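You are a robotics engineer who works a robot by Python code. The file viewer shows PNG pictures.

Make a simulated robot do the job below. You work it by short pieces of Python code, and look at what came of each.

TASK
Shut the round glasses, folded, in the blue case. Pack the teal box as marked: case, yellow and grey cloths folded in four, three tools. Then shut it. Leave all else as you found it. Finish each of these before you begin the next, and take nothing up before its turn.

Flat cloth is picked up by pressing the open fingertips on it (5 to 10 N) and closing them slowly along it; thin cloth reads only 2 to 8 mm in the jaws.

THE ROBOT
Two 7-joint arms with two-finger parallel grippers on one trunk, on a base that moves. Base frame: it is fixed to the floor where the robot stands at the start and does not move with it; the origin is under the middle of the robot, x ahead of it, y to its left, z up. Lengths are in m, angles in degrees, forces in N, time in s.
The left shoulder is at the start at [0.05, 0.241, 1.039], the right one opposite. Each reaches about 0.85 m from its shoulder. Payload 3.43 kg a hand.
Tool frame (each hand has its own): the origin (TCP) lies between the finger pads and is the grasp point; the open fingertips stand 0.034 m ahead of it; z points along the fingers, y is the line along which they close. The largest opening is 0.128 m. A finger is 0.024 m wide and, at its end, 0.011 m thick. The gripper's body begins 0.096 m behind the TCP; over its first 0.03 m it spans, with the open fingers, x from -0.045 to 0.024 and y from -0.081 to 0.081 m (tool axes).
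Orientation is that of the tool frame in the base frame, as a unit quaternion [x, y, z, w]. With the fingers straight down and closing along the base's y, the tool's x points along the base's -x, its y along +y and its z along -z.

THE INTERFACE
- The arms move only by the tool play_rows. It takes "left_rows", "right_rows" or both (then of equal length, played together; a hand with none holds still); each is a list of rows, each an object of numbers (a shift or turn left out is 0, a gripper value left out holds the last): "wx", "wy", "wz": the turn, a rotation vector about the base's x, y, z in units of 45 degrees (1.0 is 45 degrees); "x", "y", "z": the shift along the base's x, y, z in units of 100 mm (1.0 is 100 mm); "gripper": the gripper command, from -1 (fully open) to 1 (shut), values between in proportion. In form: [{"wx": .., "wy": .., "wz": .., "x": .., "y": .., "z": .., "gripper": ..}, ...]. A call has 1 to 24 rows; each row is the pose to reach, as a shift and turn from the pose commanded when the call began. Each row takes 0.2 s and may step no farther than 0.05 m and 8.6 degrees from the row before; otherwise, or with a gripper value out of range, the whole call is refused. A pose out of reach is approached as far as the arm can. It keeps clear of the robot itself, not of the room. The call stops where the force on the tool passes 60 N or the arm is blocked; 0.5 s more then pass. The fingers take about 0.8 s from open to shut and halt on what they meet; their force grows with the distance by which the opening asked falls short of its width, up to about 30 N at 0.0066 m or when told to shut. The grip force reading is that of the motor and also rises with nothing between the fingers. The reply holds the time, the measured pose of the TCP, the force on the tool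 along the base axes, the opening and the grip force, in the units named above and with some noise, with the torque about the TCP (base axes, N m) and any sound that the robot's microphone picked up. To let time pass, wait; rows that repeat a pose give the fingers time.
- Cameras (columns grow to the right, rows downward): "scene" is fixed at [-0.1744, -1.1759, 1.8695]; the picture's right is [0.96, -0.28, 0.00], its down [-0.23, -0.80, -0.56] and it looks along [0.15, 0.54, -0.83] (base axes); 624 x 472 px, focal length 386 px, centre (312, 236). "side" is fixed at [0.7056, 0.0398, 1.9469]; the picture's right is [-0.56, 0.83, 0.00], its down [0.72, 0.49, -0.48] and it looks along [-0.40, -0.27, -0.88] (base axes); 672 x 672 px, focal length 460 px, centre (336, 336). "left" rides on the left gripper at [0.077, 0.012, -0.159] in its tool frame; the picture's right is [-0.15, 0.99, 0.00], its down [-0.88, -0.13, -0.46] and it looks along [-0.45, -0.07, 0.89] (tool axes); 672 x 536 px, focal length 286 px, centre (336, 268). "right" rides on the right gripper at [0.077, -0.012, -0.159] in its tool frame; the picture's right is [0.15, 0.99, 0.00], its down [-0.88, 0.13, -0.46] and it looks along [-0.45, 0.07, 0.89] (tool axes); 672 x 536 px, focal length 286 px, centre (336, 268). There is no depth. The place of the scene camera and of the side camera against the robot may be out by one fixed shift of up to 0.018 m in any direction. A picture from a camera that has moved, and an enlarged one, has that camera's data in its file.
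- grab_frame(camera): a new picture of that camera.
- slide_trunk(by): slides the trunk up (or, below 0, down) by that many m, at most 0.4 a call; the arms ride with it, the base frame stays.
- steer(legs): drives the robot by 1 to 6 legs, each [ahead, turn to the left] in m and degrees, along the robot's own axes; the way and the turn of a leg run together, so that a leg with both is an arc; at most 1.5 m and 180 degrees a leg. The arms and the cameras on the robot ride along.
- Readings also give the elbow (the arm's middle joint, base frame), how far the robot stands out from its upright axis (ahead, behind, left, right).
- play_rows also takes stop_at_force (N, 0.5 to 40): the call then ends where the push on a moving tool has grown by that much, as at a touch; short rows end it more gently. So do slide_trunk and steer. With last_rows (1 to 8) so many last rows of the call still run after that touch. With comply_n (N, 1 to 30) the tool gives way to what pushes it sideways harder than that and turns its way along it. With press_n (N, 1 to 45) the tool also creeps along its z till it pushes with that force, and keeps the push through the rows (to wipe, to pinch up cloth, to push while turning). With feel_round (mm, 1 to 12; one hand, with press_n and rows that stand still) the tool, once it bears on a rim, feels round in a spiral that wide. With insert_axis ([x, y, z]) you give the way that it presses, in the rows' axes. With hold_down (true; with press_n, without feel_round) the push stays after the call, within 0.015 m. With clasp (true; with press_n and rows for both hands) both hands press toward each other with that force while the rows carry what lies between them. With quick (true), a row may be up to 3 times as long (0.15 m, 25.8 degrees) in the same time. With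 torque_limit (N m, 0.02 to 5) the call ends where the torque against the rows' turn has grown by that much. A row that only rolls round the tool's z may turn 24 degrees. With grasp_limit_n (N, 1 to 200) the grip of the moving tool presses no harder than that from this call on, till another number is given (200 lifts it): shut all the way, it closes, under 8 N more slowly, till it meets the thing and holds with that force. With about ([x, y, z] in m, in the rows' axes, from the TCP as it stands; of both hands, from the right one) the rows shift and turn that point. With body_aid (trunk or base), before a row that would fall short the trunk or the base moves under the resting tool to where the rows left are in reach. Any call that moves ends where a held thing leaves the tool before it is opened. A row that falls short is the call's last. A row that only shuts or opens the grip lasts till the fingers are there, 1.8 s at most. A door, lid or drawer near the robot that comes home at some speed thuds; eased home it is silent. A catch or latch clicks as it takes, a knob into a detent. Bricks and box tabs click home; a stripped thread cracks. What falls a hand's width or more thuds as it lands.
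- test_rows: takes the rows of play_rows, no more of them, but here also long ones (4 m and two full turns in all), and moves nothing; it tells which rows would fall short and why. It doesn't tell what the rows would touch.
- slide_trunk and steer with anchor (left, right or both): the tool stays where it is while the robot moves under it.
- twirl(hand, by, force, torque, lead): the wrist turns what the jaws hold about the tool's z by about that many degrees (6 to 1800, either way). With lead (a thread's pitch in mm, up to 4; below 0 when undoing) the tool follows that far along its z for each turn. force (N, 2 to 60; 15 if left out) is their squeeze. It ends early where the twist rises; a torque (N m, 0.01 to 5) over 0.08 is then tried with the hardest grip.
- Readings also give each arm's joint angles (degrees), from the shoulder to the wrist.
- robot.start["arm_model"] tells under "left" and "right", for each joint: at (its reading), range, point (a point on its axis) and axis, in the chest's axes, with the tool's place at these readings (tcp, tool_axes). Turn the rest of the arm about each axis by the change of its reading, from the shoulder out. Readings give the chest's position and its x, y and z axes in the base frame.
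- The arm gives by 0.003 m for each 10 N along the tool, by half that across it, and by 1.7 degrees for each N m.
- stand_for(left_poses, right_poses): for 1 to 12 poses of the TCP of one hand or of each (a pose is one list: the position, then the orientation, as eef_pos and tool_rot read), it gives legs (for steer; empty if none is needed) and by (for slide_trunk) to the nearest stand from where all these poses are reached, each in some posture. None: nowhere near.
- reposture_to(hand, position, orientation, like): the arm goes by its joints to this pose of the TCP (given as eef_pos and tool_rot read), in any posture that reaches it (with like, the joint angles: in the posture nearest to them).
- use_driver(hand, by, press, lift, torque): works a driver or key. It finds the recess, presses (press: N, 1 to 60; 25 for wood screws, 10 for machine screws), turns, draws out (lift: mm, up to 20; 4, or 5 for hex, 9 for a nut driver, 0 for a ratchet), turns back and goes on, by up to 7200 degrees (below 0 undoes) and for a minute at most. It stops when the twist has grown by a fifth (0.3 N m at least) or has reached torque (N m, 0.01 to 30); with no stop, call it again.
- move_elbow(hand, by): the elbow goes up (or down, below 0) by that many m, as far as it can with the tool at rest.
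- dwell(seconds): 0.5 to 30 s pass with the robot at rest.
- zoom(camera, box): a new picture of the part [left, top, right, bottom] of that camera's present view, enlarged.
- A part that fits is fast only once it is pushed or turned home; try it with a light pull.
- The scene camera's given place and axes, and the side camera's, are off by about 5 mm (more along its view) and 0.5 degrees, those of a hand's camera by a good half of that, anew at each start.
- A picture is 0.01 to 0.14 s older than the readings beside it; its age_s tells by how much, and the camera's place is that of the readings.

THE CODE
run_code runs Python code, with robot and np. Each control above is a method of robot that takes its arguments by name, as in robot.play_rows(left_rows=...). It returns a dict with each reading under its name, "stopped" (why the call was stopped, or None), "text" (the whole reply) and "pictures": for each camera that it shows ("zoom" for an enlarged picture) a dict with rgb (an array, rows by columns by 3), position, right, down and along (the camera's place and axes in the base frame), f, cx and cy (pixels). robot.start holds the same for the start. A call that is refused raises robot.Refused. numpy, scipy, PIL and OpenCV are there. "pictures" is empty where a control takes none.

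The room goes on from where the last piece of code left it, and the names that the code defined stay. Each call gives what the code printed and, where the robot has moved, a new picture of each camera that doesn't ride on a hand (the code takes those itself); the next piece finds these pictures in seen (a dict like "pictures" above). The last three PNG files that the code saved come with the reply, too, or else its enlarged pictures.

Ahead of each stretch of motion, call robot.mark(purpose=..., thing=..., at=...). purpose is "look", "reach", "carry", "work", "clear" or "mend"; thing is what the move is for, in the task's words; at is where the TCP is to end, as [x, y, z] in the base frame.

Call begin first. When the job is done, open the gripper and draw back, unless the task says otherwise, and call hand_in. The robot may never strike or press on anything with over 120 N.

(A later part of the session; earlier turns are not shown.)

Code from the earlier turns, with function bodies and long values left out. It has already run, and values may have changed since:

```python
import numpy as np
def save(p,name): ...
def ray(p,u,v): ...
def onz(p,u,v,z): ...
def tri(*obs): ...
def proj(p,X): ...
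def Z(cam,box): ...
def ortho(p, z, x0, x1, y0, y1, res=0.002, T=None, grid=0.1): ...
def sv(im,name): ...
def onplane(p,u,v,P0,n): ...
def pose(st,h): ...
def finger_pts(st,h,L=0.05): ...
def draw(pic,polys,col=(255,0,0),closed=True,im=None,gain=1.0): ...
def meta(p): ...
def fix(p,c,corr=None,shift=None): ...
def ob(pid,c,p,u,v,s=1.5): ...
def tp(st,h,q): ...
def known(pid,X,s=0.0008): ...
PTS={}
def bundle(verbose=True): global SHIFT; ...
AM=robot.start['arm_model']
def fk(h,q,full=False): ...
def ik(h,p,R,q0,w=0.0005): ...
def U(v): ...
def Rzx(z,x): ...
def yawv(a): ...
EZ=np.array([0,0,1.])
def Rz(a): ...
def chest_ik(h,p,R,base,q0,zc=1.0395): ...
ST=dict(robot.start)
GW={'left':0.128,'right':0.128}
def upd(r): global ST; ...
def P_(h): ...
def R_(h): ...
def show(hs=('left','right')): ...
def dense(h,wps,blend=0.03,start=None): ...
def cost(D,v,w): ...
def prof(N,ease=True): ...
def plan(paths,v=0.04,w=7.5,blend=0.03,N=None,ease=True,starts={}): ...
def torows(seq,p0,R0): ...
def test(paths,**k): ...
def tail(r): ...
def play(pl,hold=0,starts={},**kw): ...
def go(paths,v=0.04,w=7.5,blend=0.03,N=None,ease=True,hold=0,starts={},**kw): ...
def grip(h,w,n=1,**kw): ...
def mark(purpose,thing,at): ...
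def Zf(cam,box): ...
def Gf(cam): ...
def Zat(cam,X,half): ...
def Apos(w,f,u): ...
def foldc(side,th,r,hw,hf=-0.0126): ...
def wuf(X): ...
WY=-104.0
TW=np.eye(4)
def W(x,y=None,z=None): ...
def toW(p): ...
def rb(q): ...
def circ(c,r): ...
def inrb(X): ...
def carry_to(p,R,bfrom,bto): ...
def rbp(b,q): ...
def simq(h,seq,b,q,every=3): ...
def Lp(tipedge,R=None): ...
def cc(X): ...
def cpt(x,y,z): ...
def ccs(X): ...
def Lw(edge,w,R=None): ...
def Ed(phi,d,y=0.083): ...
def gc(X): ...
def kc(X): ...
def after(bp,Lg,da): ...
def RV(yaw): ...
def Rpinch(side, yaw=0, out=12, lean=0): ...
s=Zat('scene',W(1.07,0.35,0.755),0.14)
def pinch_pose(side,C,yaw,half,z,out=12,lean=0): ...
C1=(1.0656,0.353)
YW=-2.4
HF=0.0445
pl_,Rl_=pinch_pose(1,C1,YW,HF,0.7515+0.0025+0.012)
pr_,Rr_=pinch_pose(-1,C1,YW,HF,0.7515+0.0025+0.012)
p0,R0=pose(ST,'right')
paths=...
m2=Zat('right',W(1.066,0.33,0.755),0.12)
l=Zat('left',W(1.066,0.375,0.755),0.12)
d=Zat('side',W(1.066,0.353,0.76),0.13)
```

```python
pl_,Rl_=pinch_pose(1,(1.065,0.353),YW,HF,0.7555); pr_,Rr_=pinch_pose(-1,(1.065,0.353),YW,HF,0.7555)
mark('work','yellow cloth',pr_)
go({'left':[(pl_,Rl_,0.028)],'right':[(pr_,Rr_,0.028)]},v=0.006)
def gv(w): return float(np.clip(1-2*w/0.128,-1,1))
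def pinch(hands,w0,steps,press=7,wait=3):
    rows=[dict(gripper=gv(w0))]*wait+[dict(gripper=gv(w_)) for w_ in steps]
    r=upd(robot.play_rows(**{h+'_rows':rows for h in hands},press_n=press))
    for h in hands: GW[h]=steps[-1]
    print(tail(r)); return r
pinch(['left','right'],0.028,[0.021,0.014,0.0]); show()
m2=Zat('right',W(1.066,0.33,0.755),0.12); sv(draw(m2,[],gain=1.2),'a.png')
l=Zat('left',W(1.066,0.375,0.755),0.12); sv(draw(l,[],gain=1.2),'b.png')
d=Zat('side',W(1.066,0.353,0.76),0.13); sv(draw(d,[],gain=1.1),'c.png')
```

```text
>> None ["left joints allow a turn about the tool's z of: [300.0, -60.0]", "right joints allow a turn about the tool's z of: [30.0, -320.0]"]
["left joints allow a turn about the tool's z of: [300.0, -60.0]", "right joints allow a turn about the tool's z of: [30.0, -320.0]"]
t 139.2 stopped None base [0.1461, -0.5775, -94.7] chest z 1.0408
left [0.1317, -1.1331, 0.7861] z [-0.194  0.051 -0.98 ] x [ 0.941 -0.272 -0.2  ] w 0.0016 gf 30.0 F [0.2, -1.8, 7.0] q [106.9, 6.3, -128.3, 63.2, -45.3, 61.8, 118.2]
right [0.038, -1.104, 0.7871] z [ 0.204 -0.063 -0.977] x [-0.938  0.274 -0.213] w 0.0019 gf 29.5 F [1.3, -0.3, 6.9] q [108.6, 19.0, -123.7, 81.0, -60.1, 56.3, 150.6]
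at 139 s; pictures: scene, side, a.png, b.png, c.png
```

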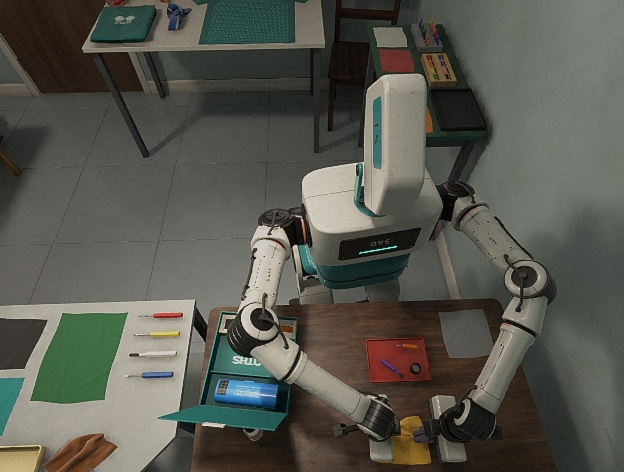

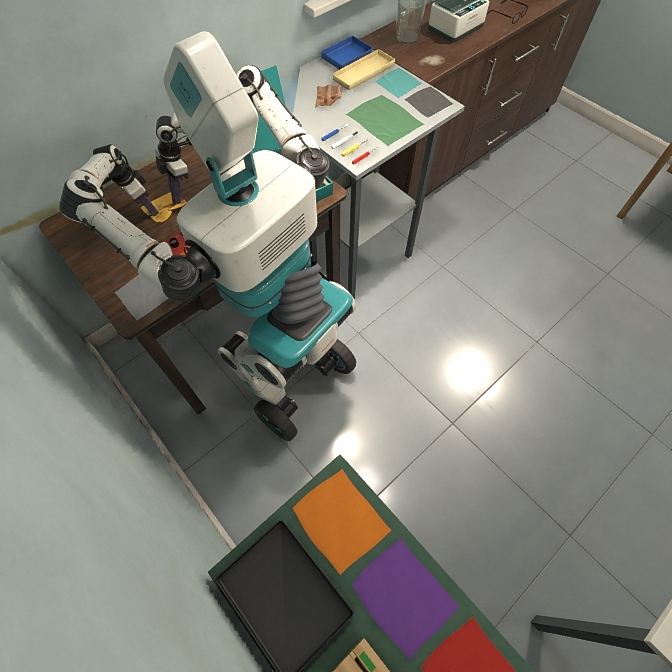

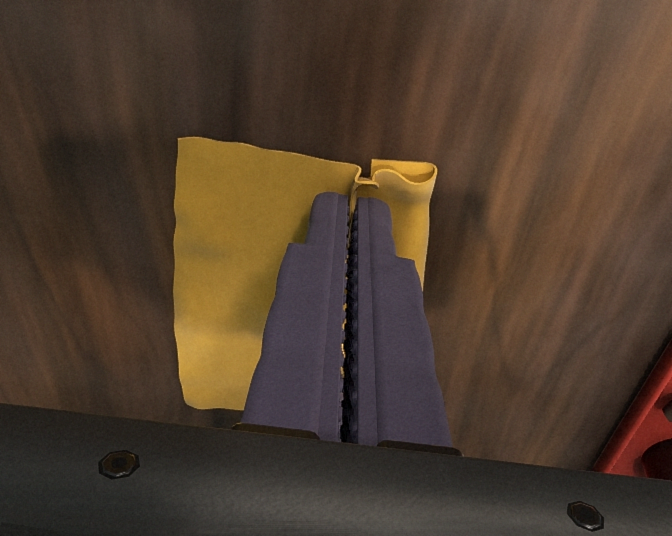

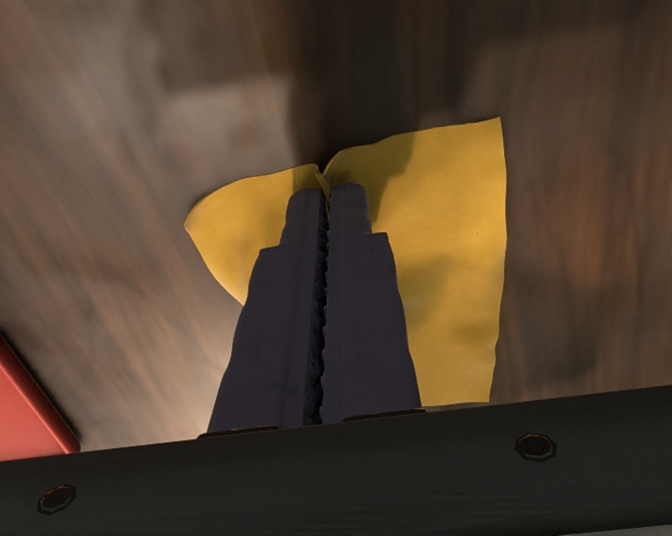

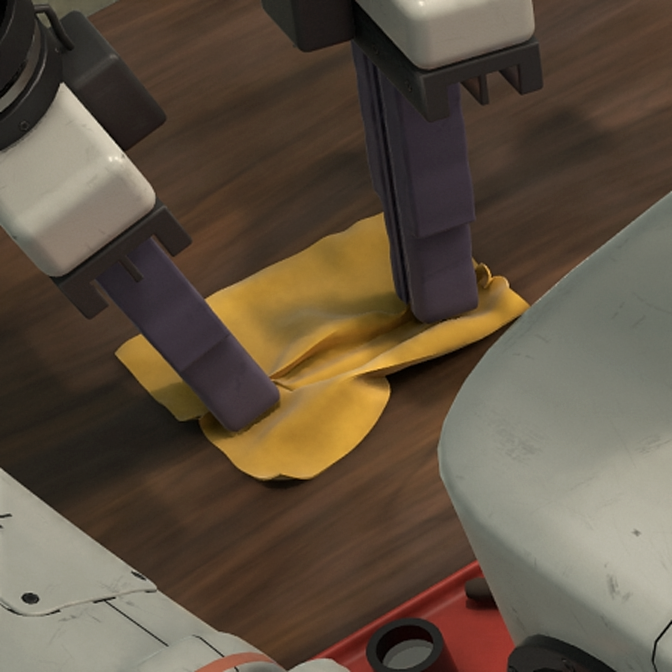

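```python
pl_,Rl_=pinch_pose(1,(1.065,0.353),YW,HF,0.822); pr_,Rr_=pinch_pose(-1,(1.065,0.353),YW,HF,0.822)
mark('work','yellow cloth',pr_)
go({'left':[(pl_,Rl_,0.0)],'right':[(pr_,Rr_,0.0)]},v=0.012); show()
m2=Zat('right',W(1.066,0.33,0.79),0.10); sv(draw(m2,[],gain=1.2),'a.png')
l=Zat('left',W(1.066,0.375,0.79),0.10); sv(draw(l,[],gain=1.2),'b.png')
d=Zat('side',W(1.066,0.353,0.79),0.12); sv(draw(d,[],gain=1.1),'c.png')
```

```text
>> None ["left joints allow a turn about the tool's z of: [300.0, -60.0]", "right joints allow a turn about the tool's z of: [40.0, -330.0]"]
t 141.1 stopped None base [0.1461, -0.5774, -94.7] chest z 1.0408
left [0.1343, -1.1326, 0.8511] z [-0.206  0.06  -0.977] x [ 0.936 -0.278 -0.215] w 0.0016 gf 29.6 F [-2.3, -0.2, 0.3] q [112.8, 8.1, -125.3, 63.4, -43.1, 68.5, 117.7]
right [0.0353, -1.1047, 0.8511] z [ 0.202 -0.051 -0.978] x [-0.939  0.275 -0.208] w 0.0019 gf 30.1 F [3.3, -2.1, -0.9] q [114.3, 20.0, -120.4, 80.0, -56.2, 64.2, 149.4]
at 142 s; pictures: scene, side, a.png, b.png, c.png
```

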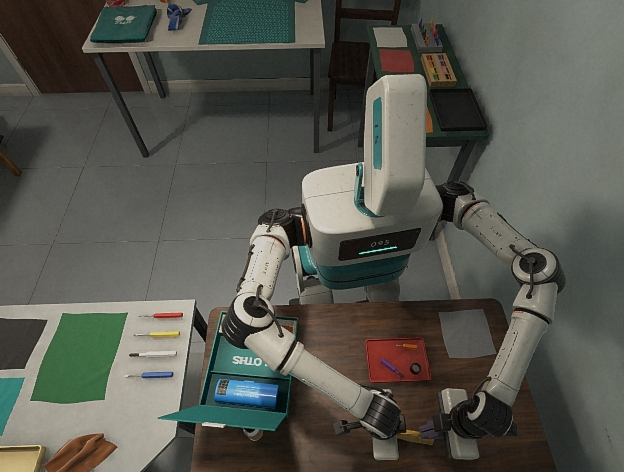

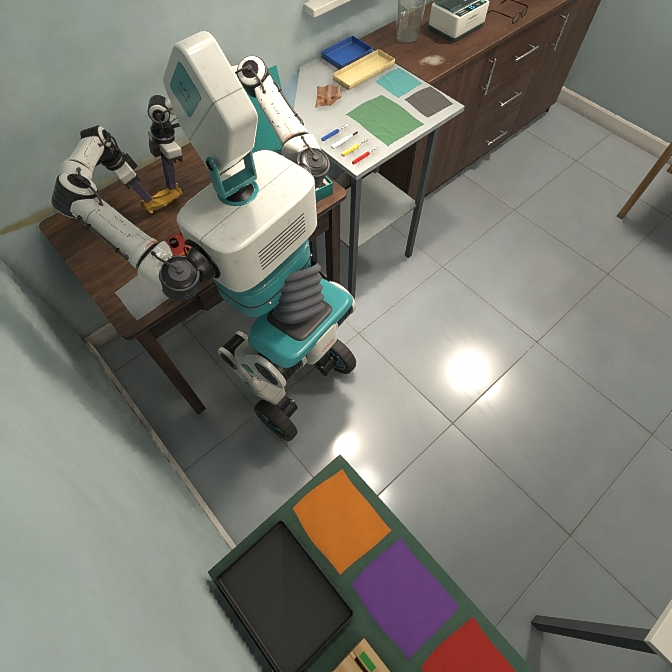

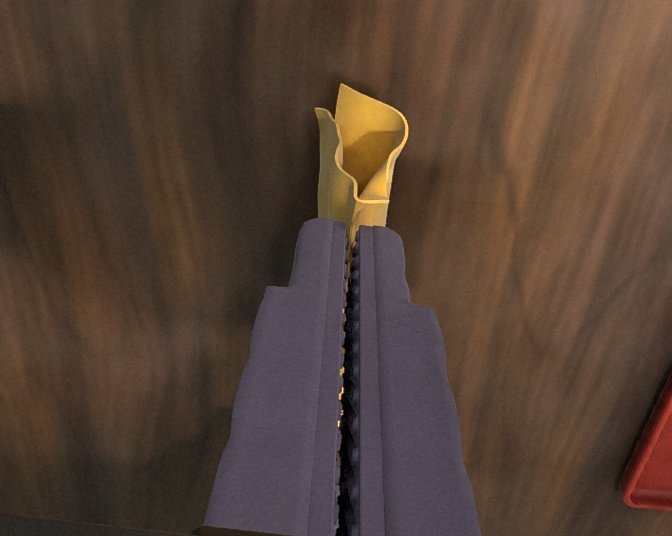

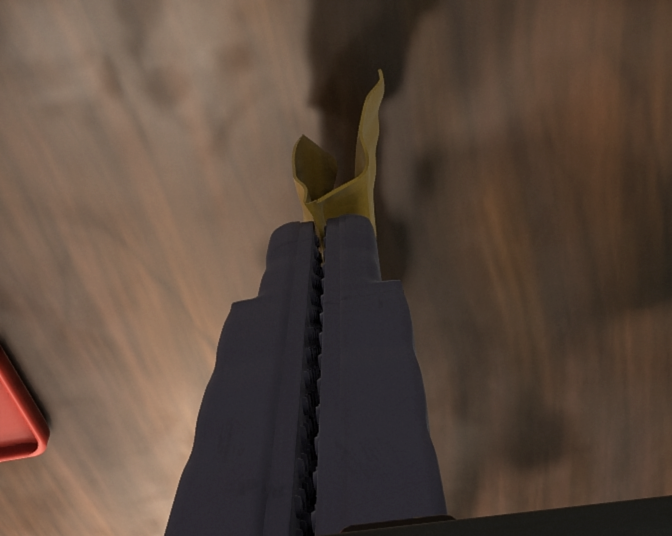

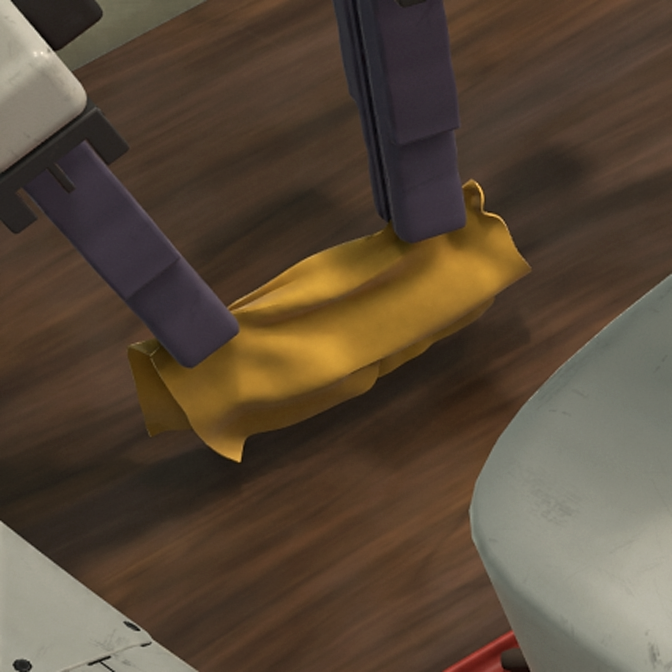

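```python
def both(C,z,lean=0,half=None,w=0.0,yaw=None):
    half=HF if half is None else half; yaw=YW if yaw is None else yaw
    return {h:(*pinch_pose(sd,C,yaw,half,z,12,lean),w) for h,sd in(('left',1),('right',-1))}
def bpath(L): return {h:[b[h] for b in L] for h in('left','right')}
L_=[both((1.065,0.353),0.806,0,HF-0.0005),both((1.040,0.354),0.792,5,HF-0.0005)]
mark('work','yellow cloth',L_[-1]['right'][0])
go(bpath(L_),v=0.009,blend=0.01); show()
m2=Zat('right',W(1.05,0.33,0.775),0.10); sv(draw(m2,[],gain=1.2),'a.png')
l=Zat('left',W(1.05,0.375,0.775),0.10); sv(draw(l,[],gain=1.2),'b.png')
d=Zat('side',W(1.05,0.353,0.775),0.12); sv(draw(d,[],gain=1.1),'c.png')
```

```text
>> None ["left joints allow a turn about the tool's z of: [300.0, -60.0]", "right joints allow a turn about the tool's z of: [30.0, -330.0]"]
t 143.3 stopped None base [0.1461, -0.5774, -94.7] chest z 1.0408
left [0.1423, -1.1062, 0.8242] z [-0.226 -0.022 -0.974] x [ 0.932 -0.297 -0.21 ] w 0.0016 gf 30.1 F [-2.6, 1.1, 0.7] q [116.3, 13.1, -128.7, 80.4, -48.8, 54.9, 124.9]
right [0.0434, -1.0781, 0.8253] z [ 0.174 -0.145 -0.974] x [-0.942  0.264 -0.208] w 0.0019 gf 30.1 F [3.7, -0.9, -0.1] q [117.5, 21.1, -125.0, 93.6, -64.8, 53.5, 161.0]
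at 143 s; pictures: scene, side, a.png, b.png, c.png
```

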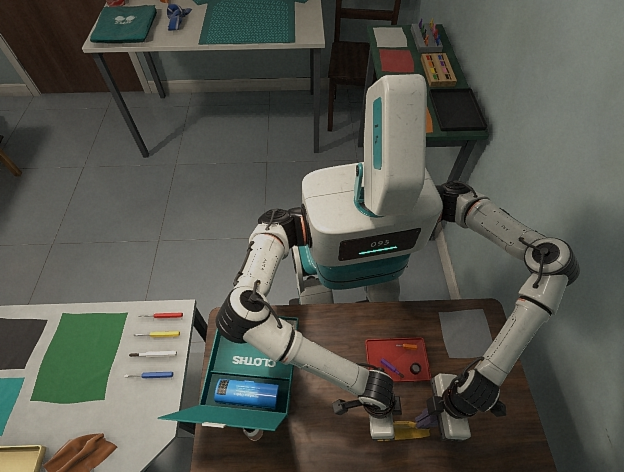

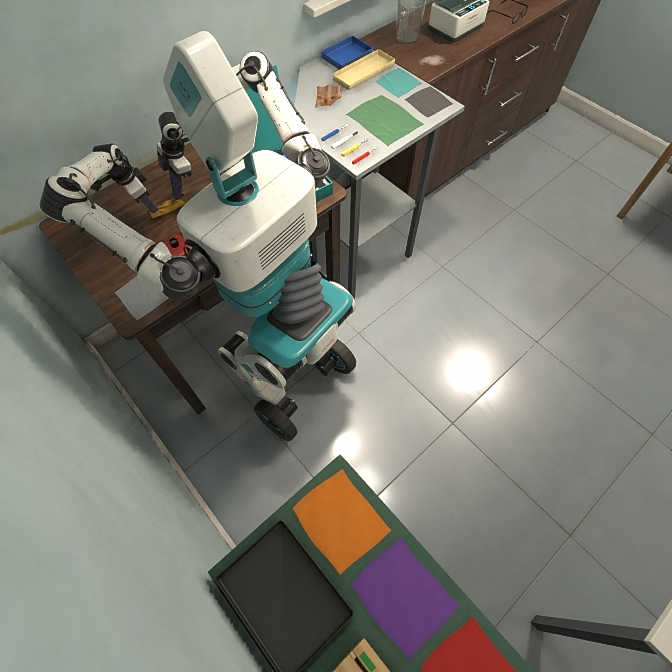

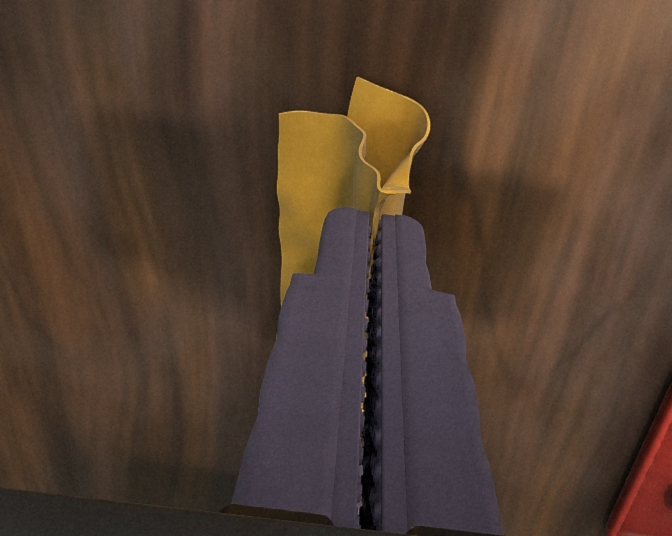

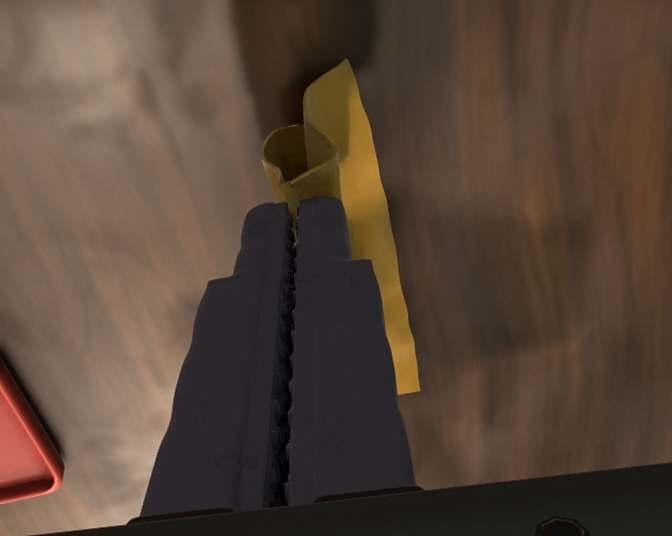

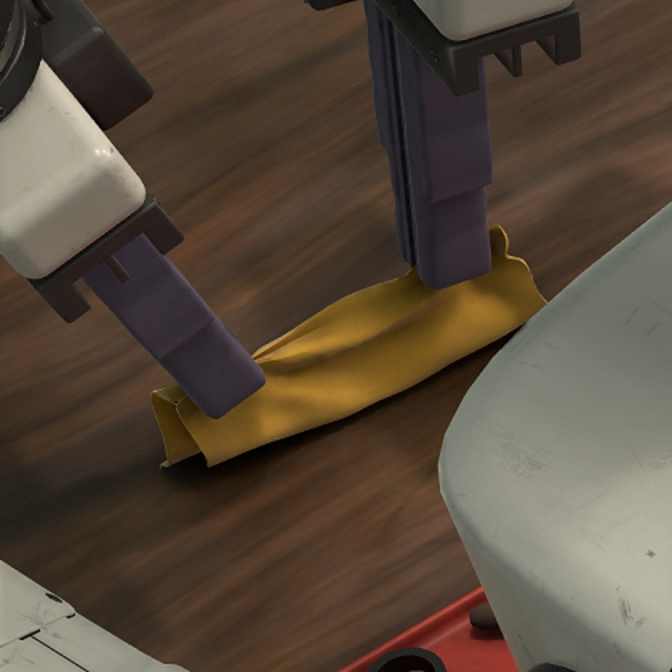

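```python
L_=[both((1.015,0.355),0.775,10,HF-0.0005),both((0.990,0.356),0.764,15,HF-0.0005)]
test(bpath(L_),v=0.009,blend=0.01)
mark('work','yellow cloth',L_[-1]['right'][0])
go(bpath(L_),v=0.009,w=3,blend=0.01); show()
m2=Zat('right',W(1.01,0.33,0.76),0.10); sv(draw(m2,[],gain=1.2),'a.png')
l=Zat('left',W(1.01,0.375,0.76),0.10); sv(draw(l,[],gain=1.2),'b.png')
s=Zat('scene',W(1.01,0.353,0.76),0.12); sv(draw(s,[],gain=1.2),'c.png')
```

```text
test 8 rows: every row is in reach
>> None ["left joints allow a turn about the tool's z of: [320.0, -30.0]", "right joints allow a turn about the tool's z of: [10.0, -360.0]"]
t 146.2 stopped None base [0.1461, -0.5774, -94.7] chest z 1.0404
left [0.1572, -1.0534, 0.7969] z [-0.264 -0.179 -0.948] x [ 0.926 -0.322 -0.197] w 0.0016 gf 30.4 F [-2.6, 0.3, -0.9] q [122.3, 18.6, -133.9, 105.7, -71.4, 36.6, 148.8]
right [0.0588, -1.0235, 0.7957] z [ 0.127 -0.299 -0.946] x [-0.954  0.223 -0.198] w 0.0019 gf 29.6 F [1.8, -0.8, 2.2] q [58.9, 24.3, -59.5, 113.8, -125.9, 101.9, 172.4]
at 146 s; pictures: scene, side, a.png, b.png, c.png
```

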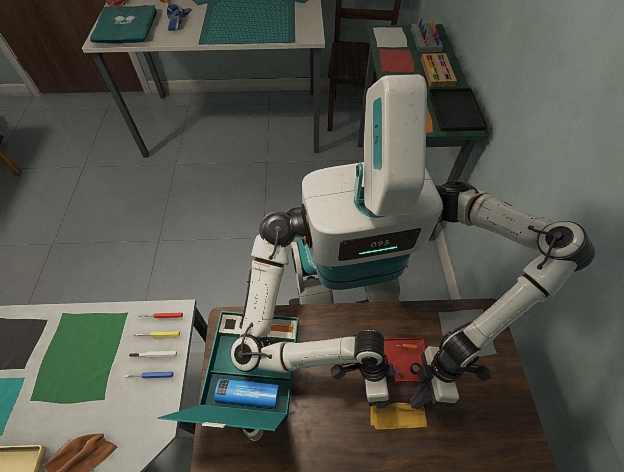

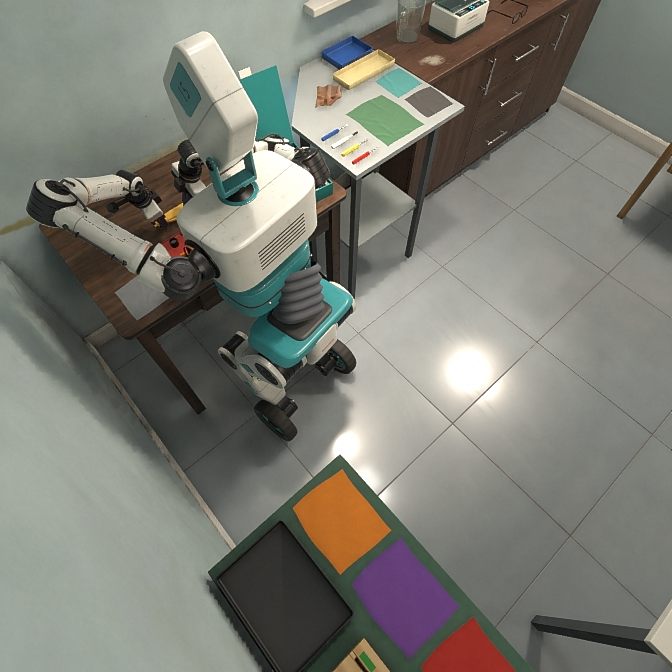

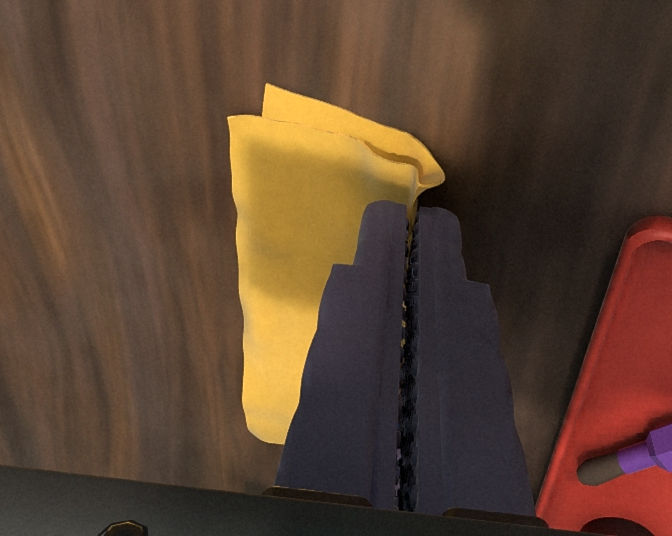

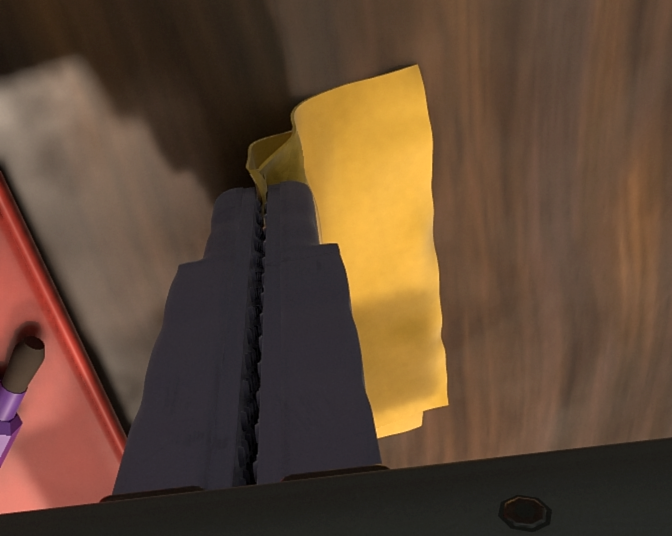

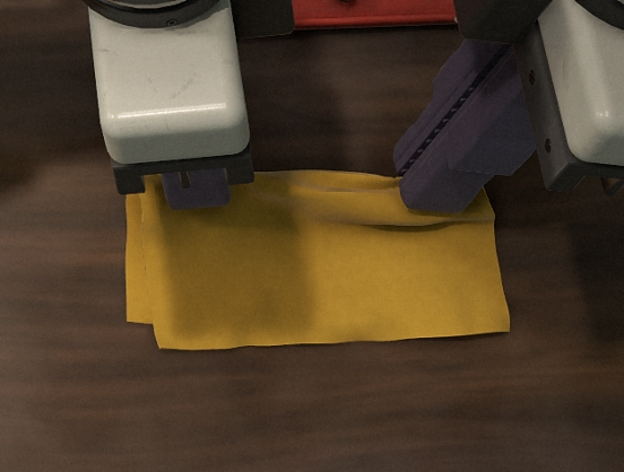

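```python
print(toW(ST['right_elbow']),toW(ST['left_elbow']))
L_=[both((0.990,0.356),0.764,15,HF,0.018),both((0.980,0.356),0.775,12,HF,0.024),both((0.985,0.356),0.815,0,HF+0.01,0.03)]
test(bpath(L_),v=0.012,blend=0.005)
mark('clear','yellow cloth',L_[-1]['right'][0])
r=upd(robot.play_rows(left_rows=[dict(gripper=gv(0.018))],right_rows=[dict(gripper=gv(0.018))])); GW['left']=GW['right']=0.018
go(bpath(L_[1:]),v=0.012,w=3,blend=0.005); show(); print(toW(ST['right_elbow']))
m2=Zat('right',W(1.01,0.34,0.76),0.11); sv(draw(m2,[],gain=1.2),'a.png')
l=Zat('left',W(1.01,0.365,0.76),0.11); sv(draw(l,[],gain=1.2),'b.png')
s=Zat('scene',W(1.01,0.353,0.76),0.12); sv(draw(s,[],gain=1.2),'c.png')
```

```text
[ 0.8819 -0.0151  0.899 ] [0.7773 0.6565 1.188 ]
test 7 rows: every row is in reach
>> None ["left joints allow a turn about the tool's z of: [310.0, -60.0]", "right joints allow a turn about the tool's z of: [0.0, -340.0]"]
t 148.9 stopped None base [0.1461, -0.5774, -94.7] chest z 1.0408
left [0.1663, -1.059, 0.8479] z [-0.201  0.057 -0.978] x [ 0.937 -0.279 -0.209] w 0.0285 gf 0.1 F [-0.5, 0.0, -1.4] q [118.9, 20.0, -123.8, 89.9, -51.3, 61.4, 130.4]
right [0.048, -1.0242, 0.8485] z [ 0.196 -0.062 -0.979] x [-0.94   0.272 -0.206] w 0.0288 gf 0.1 F [1.2, -0.6, -0.9] q [67.6, 23.7, -54.4, 102.1, -104.8, 106.8, 169.9]
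[ 0.901  -0.0093  0.941 ]
at 149 s; pictures: scene, side, a.png, b.png, c.png
```

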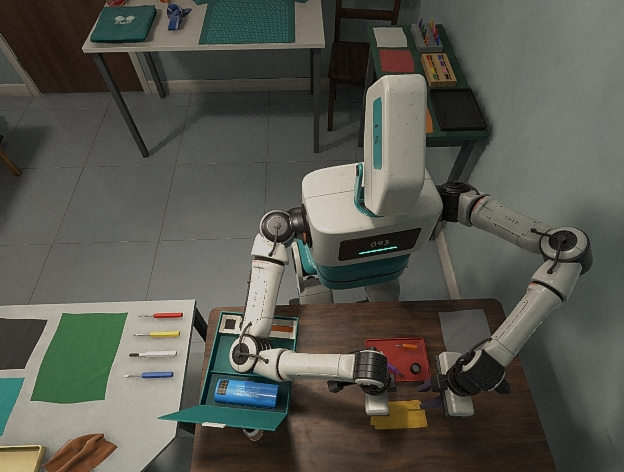

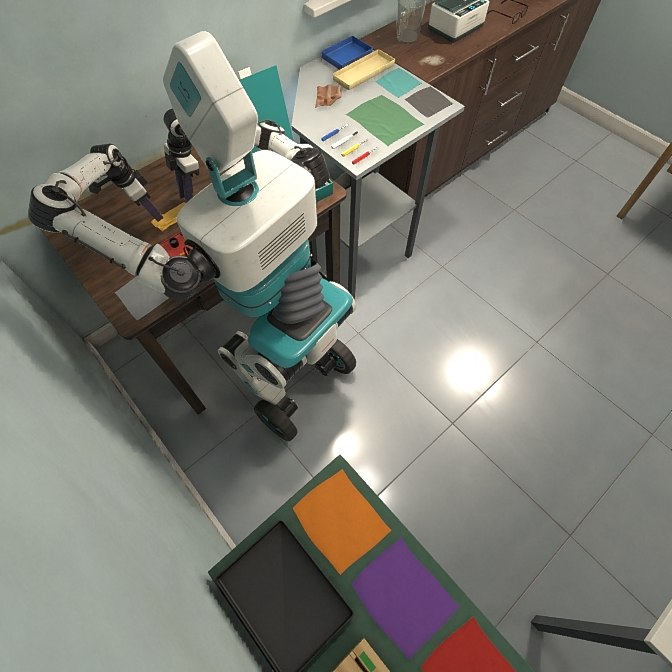

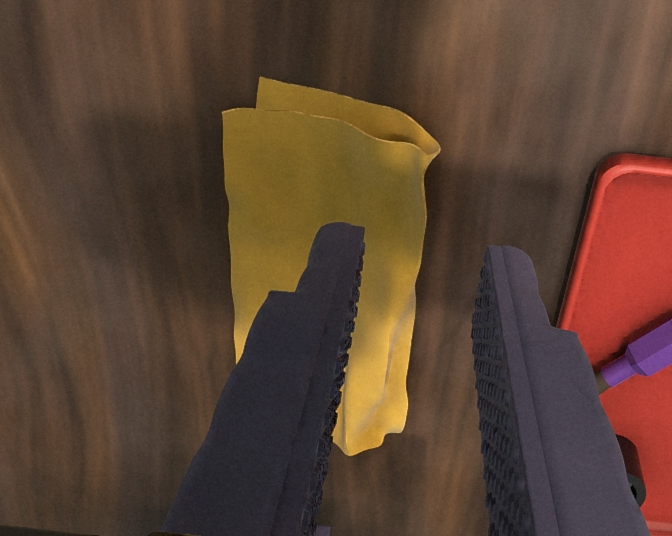

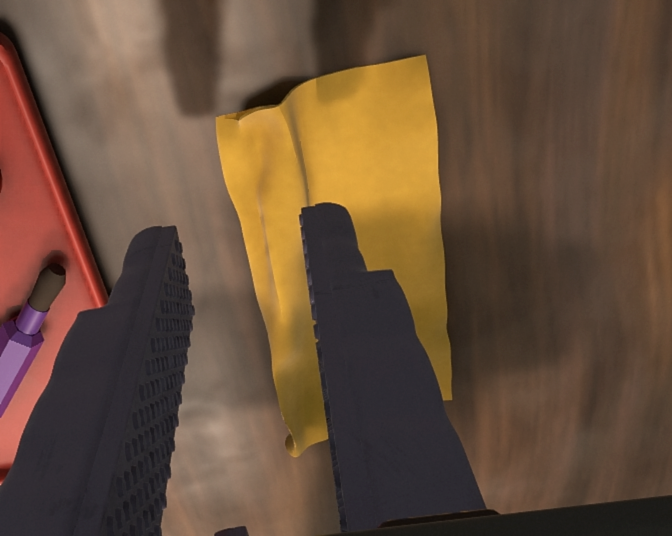

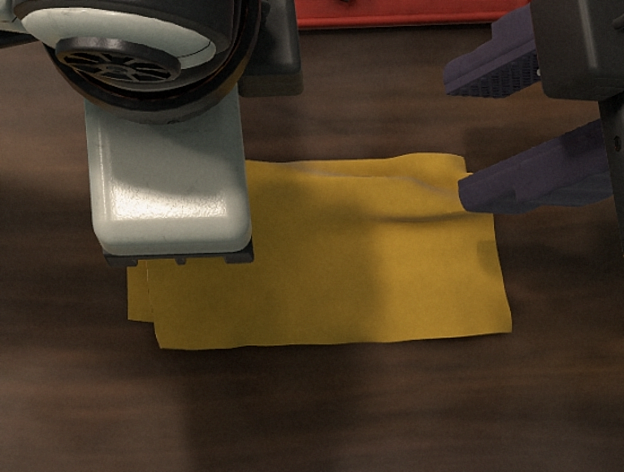

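```python
sv(ortho(s,0.754,0.95,1.09,0.25,0.46,0.0003,TW,0.02),'a.png'); sv(ortho(m2,0.754,0.95,1.09,0.25,0.46,0.0003,TW,0.02),'b.png'); sv(ortho(l,0.754,0.95,1.09,0.25,0.46,0.0003,TW,0.02),'c.png')
```

```text
at 149 s; pictures: a.png, b.png, c.png
```

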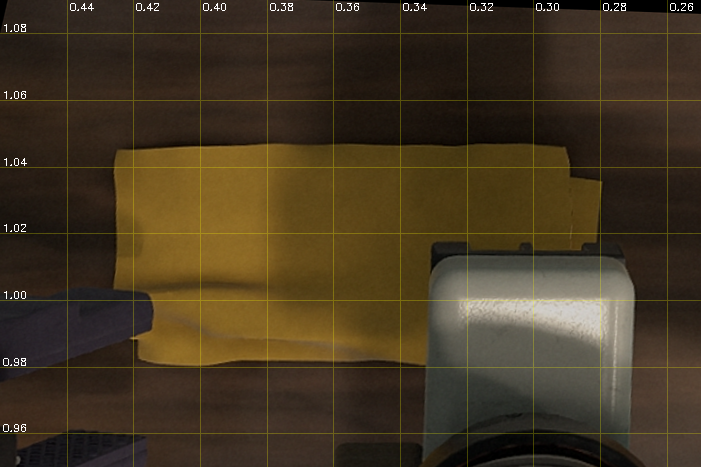

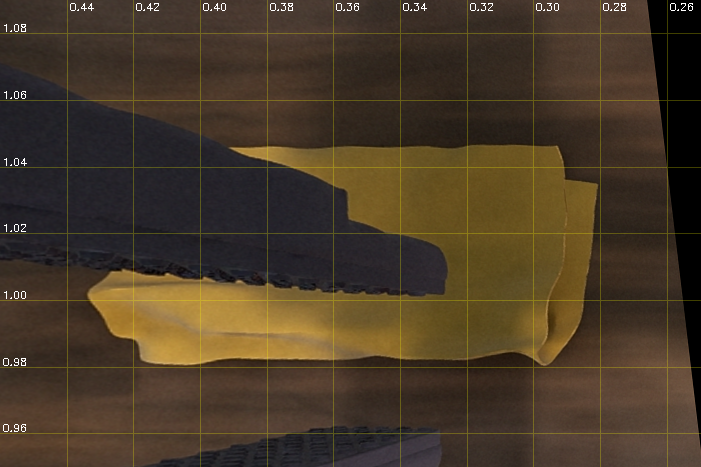

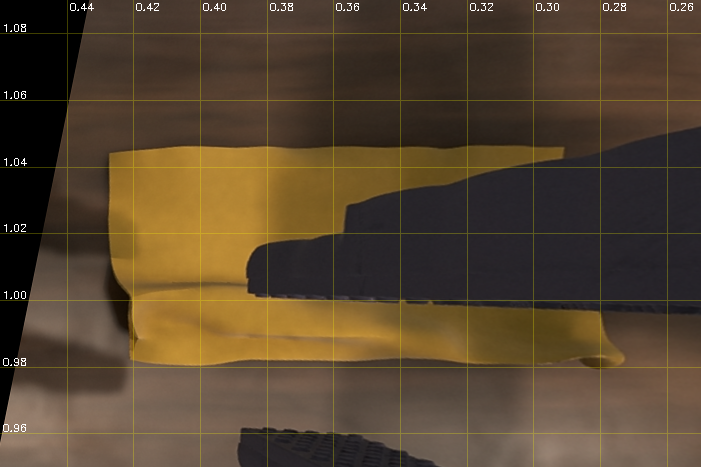

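```python
C2=W(1.009,0.353,0); p2=C2+(0.754+0.012+0.034)*EZ
plg,Rlg=pinch_pose(1,(0.798,0.593),1.5,0.0445,0.83,15)
pL=P_('left'); pR=P_('right')
paths={'left':[(pL+W(-0.02,0.09,0.03),),(plg,Rlg,0.028)],'right':[(pR+W(0.005,0.0,0.01),RV(-60),0.03),(p2+0.03*EZ,RV(0),0.032),(p2,)]}
test(paths,blend=0.02)
mark('reach','yellow cloth',p2)
go(paths,blend=0.02); show(); print(toW(ST['right_elbow']),toW(ST['left_elbow']))
m2=Zat('right',W(1.01,0.353,0.755),0.11); sv(draw(m2,[],gain=1.2),'a.png')
l=Zat('left',W(0.798,0.60,0.75),0.14); sv(draw(l,[PTS[k] for k in('gc1','gc2','gc3','gc4')],gain=1.2),'b.png')
```

```text
test 14 rows: every row is in reach
>> stopped in row 13 (left hand): the arm was blocked; the commanded pose is now the measured one ["left joints allow a turn about the tool's z of: [300.0, -50.0]", "right joints allow a turn about the tool's z of: [80.0, -260.0]", 'the left forearm leant on something, up to 25 N', 'stops so far: 1', 'stopped in row 13 (left hand): the arm was blocked; the commanded pose is now the measured one']
t 151.8 stopped stopped in row 13 (left hand): the arm was blocked; the commanded pose is now the measured one base [0.146, -0.5774, -94.7] chest z 1.0406
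left [0.3948, -0.9586, 0.8676] z [-0.237  0.056 -0.97 ] x [ 0.943 -0.225 -0.244] w 0.0285 gf 0.1 F [-2.0, -0.9, -0.8] q [128.7, 72.6, -122.7, 120.9, -66.8, 80.2, 125.1]
right [0.0888, -1.0578, 0.8344] z [ 0.002  0.001 -1.   ] x [-0.432 -0.902 -0.002] w 0.0317 gf 0.1 F [1.5, -0.7, -1.4] q [86.8, 12.5, -80.1, 81.8, -94.4, 98.8, 89.6]
[0.9236 0.0571 1.027 ] [0.579  0.8318 1.1   ]
at 152 s; pictures: scene, side, a.png, b.png
```

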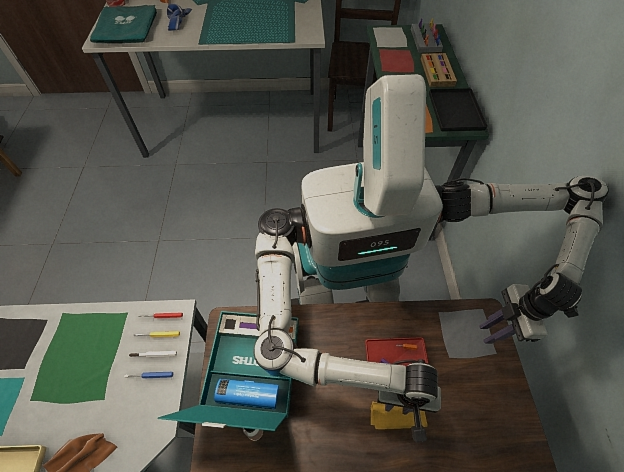

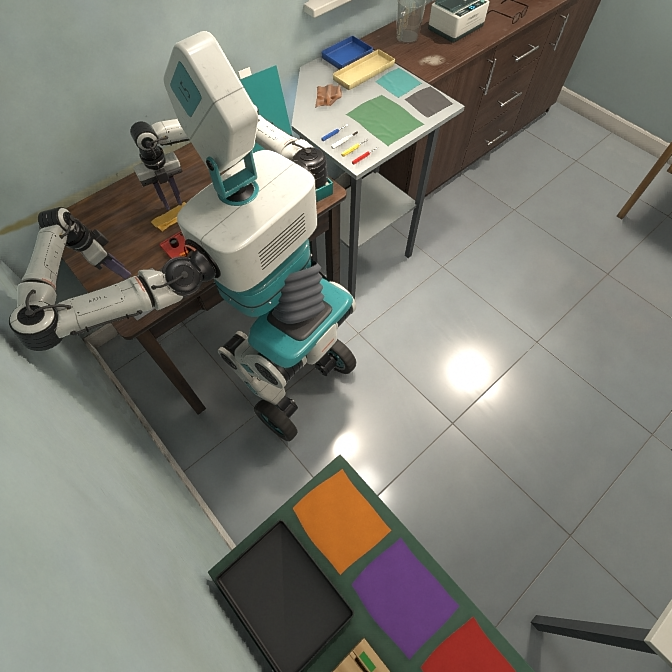

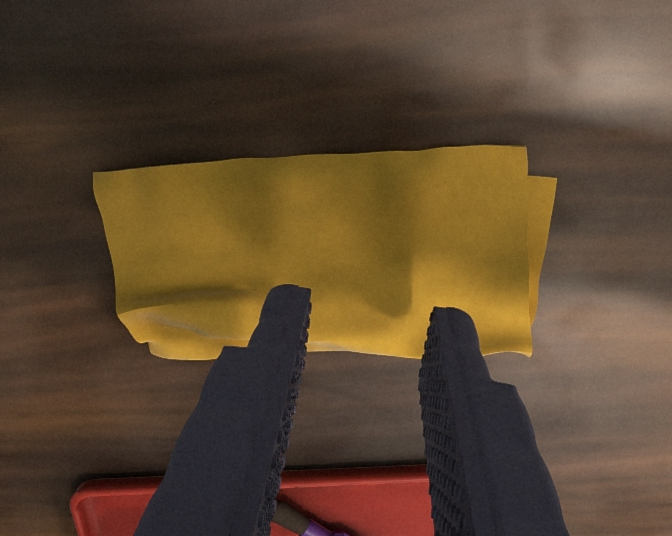

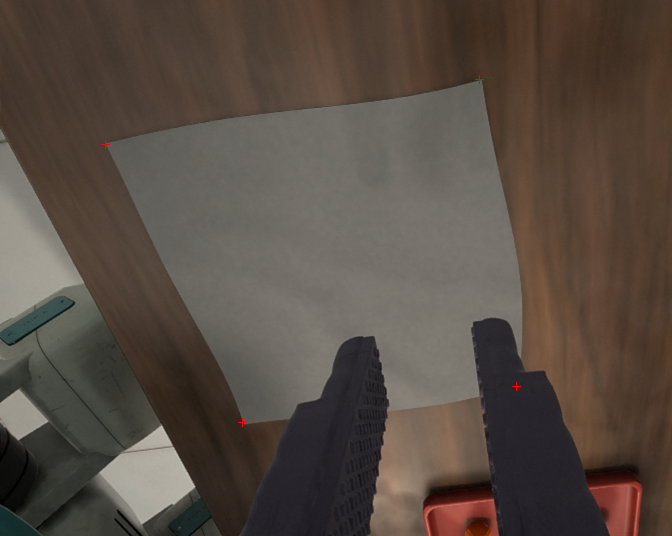

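```python
mark('mend','yellow cloth',P_('left'))
r=upd(robot.move_elbow(hand='left',by=0.14)); print(tail(r)); print(toW(ST['left_elbow']))
r=upd(robot.move_elbow(hand='right',by=0.12)); print(tail(r)); print(toW(ST['right_elbow'])); show()
```

```text
['left hand out of reach, approached as far as the arm can: row 1', 'the left forearm leant on something, up to 30 N', 'stops so far: 2', 'stopped (left hand): the arm was blocked; the commanded pose is now the measured one']
[0.5778 0.8325 1.102 ]
['the left forearm leant on something, up to 31 N', 'stops so far: 2']
[0.9074 0.0685 1.141 ]
t 153.8 stopped None base [0.146, -0.5774, -94.7] chest z 1.0409
left [0.3953, -0.9578, 0.8674] z [-0.237  0.058 -0.97 ] x [ 0.943 -0.225 -0.244] w 0.0285 gf 0.0 F [-0.4, -1.3, -0.7] q [129.7, 72.5, -124.0, 121.0, -66.6, 79.9, 124.9]
right [0.0894, -1.0577, 0.8348] z [-0.002 -0.001 -1.   ] x [-0.432 -0.902  0.002] w 0.0317 gf 0.0 F [0.5, -0.5, -1.5] q [110.5, 9.7, -113.1, 81.8, -66.6, 75.0, 85.8]
at 154 s; pictures: scene, side
```

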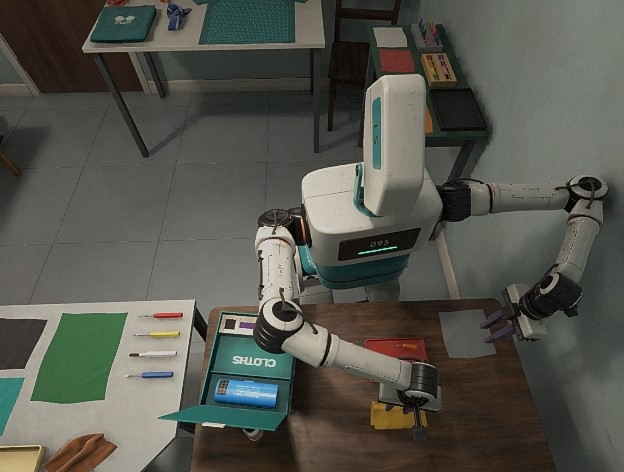

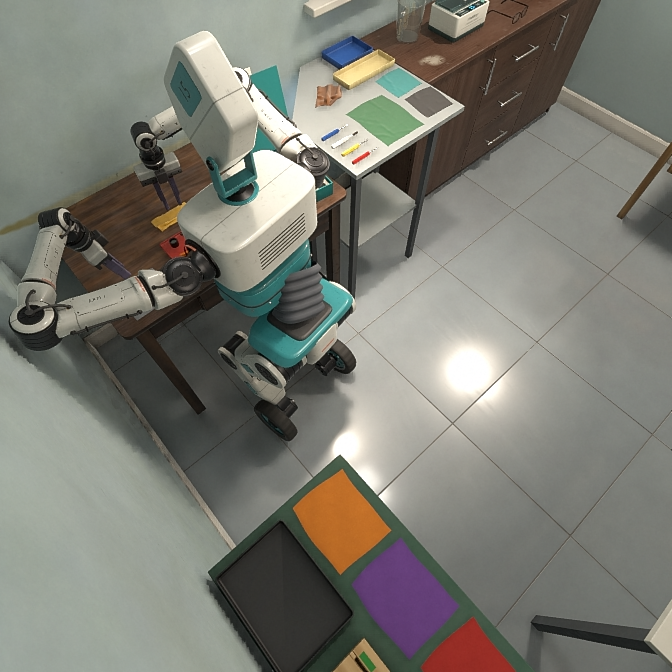

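```python
pL,RL=pose(ST,'left'); tgt=pL+W(0.085,-0.06,0.0)
q=ST['left_joint angles']; bp=ST['robot x, y, heading']
for f_ in(0.2,0.5,1): print(toW(chest_ik('left',pL+(tgt-pL)*f_,RL,bp,q)[3]))
mark('mend','yellow cloth',tgt)
r=go({'left':[(tgt,RL)]},v=0.03); print(tail(r)); show(['left']); print(toW(ST['left_elbow']))
```

```text
[0.5978 0.823  1.1118]
[0.6285 0.8112 1.125 ]
[0.6763 0.7863 1.1375]
>> None ["left joints allow a turn about the tool's z of: [300.0, -50.0]", 'the left forearm leant on something, up to 16 N', 'stops so far: 2']
["left joints allow a turn about the tool's z of: [300.0, -50.0]", 'the left forearm leant on something, up to 16 N', 'stops so far: 2']
t 155.2 stopped None base [0.1461, -0.5774, -94.7] chest z 1.041
left [0.3161, -1.0262, 0.8664] z [-0.237  0.06  -0.97 ] x [ 0.943 -0.225 -0.244] w 0.0285 gf 0.0 F [0.1, -0.7, -0.7] q [120.8, 51.2, -119.5, 106.6, -61.7, 71.7, 127.6]
[0.6786 0.7876 1.139 ]
at 155 s; pictures: scene, side
```

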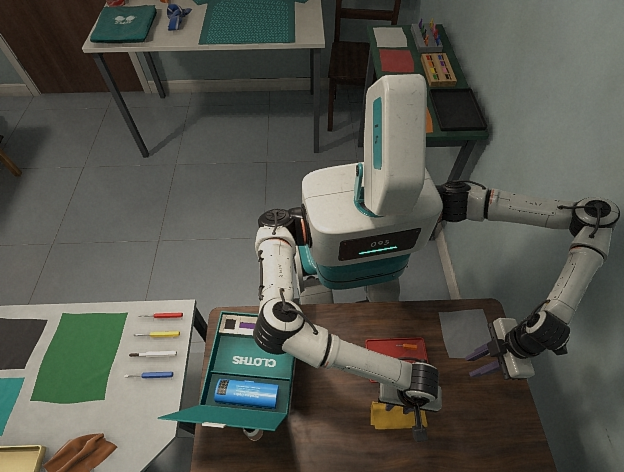

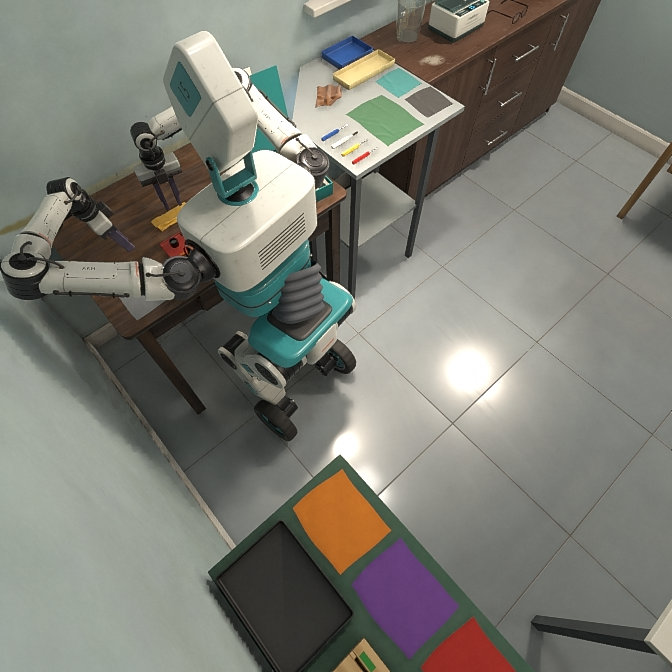

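```python
BOXO=np.array([0.7283,-0.133]); BOX={'o':np.array([0.729,-0.127]),'yaw':-7.0}
def bw_(x,y,z):
    # old (start) table coordinates of a box point -> base frame now
    a=np.radians(BOX['yaw']); d=np.array([x,y])-BOXO; return W(BOX['o'][0]+np.cos(a)*d[0]-np.sin(a)*d[1],BOX['o'][1]+np.sin(a)*d[0]+np.cos(a)*d[1],z)
def tob(P):
    P=toW(P); a=np.radians(BOX['yaw']); d=P[...,:2]-BOX['o']
    return np.stack([BOXO[0]+np.cos(a)*d[...,0]+np.sin(a)*d[...,1],BOXO[1]-np.sin(a)*d[...,0]+np.cos(a)*d[...,1],P[...,2]],-1)
LID={'ang':105.4}
def boxdist(P,lo,hi): return np.linalg.norm(np.maximum(np.maximum(lo-P,P-hi),0),axis=-1)
def liddist(P):
    Q=tob(P)-[0.984,0,0.804]; a=np.radians(LID['ang']); e=np.array([-np.cos(a),0,np.sin(a)]); n=np.array([np.sin(a),0,np.cos(a)])
    L=np.stack([Q@e,Q[...,1],Q@n],-1); return np.minimum(boxdist(L,np.array([0,-0.133,-0.002]),np.array([0.259,0.093,0.003])),boxdist(L,np.array([0.25,-0.04,-0.002]),np.array([0.29,0.0,0.005])))
def body_pts(p,R,w):
    L=[([x,y,z],0.003) for x in(-0.022,0.022) for y in np.linspace(-0.081,0.081,7) for z in(-0.096,-0.14)]+[([0.077,0,-0.159],0.027),([-0.04,0,-0.125],0.028),([0,0,-0.18],0.048)]
    L+=[([0,s*(w/2+0.009),z],0.012) for s in(-1,1) for z in(-0.02,-0.05,-0.08)]
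    return np.array([p+R.apply(a) for a,_ in L]),np.array([r for _,r in L])
def chk(paths,base=None,starts={},q0={},zc=None,pl=None,**k):
    base=base or ST['robot x, y, heading']; zc=zc or ST['chest position'][2]; pl=pl or plan(paths,starts=starts,**k); out={}
    for h,seq in pl.items():
        q=np.array(q0.get(h,ST[h+'_joint angles'])); lo,hi=np.array(AM[h]['range']).T; m=dict(wall=9,back=9,lid=9,box=9,lim=999,err=0); jl=None
        for p,R,w in seq:
            q,e,a,el=chest_ik(h,p,R,base,q,zc); P=Rz(base[2]).apply(fk(h,q,True)[2])+[base[0],base[1],zc]
            A=np.array([P[1]+(P[3]-P[1])*t for t in np.linspace(0.3,1,5)]+[P[3]+(P[5]-P[3])*t for t in np.linspace(0.15,1,7)]); ra=np.array([.05]*4+[.06]+[.05]*6+[.058])
            B,rb_=body_pts(p,R,w); X=np.r_[A,B]; rr=np.r_[ra,rb_]; XW=toW(X)
            m['wall']=min(m['wall'],(0.888-XW[:,1]-rr).min()); m['back']=min(m['back'],(1.295-XW[:,0]-rr).min())
            m['lid']=min(m['lid'],(liddist(X)-rr).min()); m['box']=min(m['box'],(boxdist(tob(X[:-6]),np.array([0.728,-0.133,0.7]),np.array([0.984,0.093,0.804]))-rr[:-6]).min())
            mg=np.minimum(q-lo,hi-q)
            if mg.min()<m['lim']: m['lim']=mg.min(); jl=int(mg.argmin())+1
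            m['err']=max(m['err'],e)
        print(h,{a:round(float(b),3) for a,b in m.items()},'joint',jl,'end q',q.round(0),'elbow',toW(el).round(2)); out[h]=q
    return out
s=Zat('scene',W(0.88,-0.03,0.80),0.22)
outl=[np.array([bw_(x,y,0.8035) for x,y in[(0.7283,-0.133),(0.7283,0.0926),(0.984,0.0926),(0.984,-0.133)]]),np.array([bw_(0.8917,y,0.778) for y in(-0.129,0.088)]),np.array([bw_(1.0526,y,1.0526) for y in(-0.133,0.0922)])]
sv(draw(s,outl,gain=1.3),'a.png')
p2=C2+(0.755+0.034)*EZ
chk({'right':[(p2+0.015*EZ,RV(0),0.032),(p2,)]})
```

```text
right {'wall': 0.451, 'back': 0.182, 'lid': 0.114, 'box': 0.213, 'lim': 29.966, 'err': 0.0} joint 2 end q [ 105.    7. -114.   78.  -70.   72.   75.] elbow [0.91 0.08 1.11]
at 155 s; pictures: a.png
```

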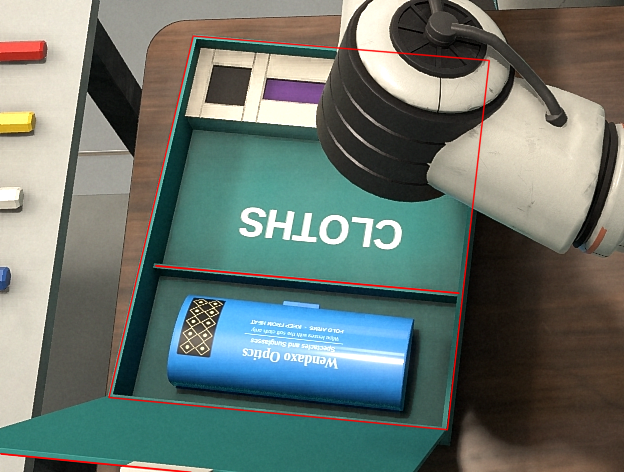

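```python
show(['left','right'])
pr=Gf('right'); ps=Gf('scene')
sv(pr['rgb'],'a.png')
z=Zat('scene',W(0.9,0.35,0.75),130)
sv(z['rgb'],'b.png')
print(C2, toW(C2))
```

```text
t 155.2 stopped None base [0.1461, -0.5774, -94.7] chest z 1.041
left [0.3161, -1.0262, 0.8664] z [-0.237  0.06  -0.97 ] x [ 0.943 -0.225 -0.244] w 0.0285 gf 0.0 F [0.1, -0.7, -0.7] q [120.8, 51.2, -119.5, 106.6, -61.7, 71.7, 127.6]
right [0.0901, -1.0575, 0.8344] z [-0.001  0.002 -1.   ] x [-0.432 -0.902 -0.001] w 0.0317 gf 0.1 F [0.4, -0.9, -1.4] q [110.3, 9.7, -112.9, 81.8, -66.7, 75.1, 85.8]
[ 0.0984 -1.0644  0.    ] [1.009 0.353 0.   ]
at 155 s; pictures: a.png, b.png
```

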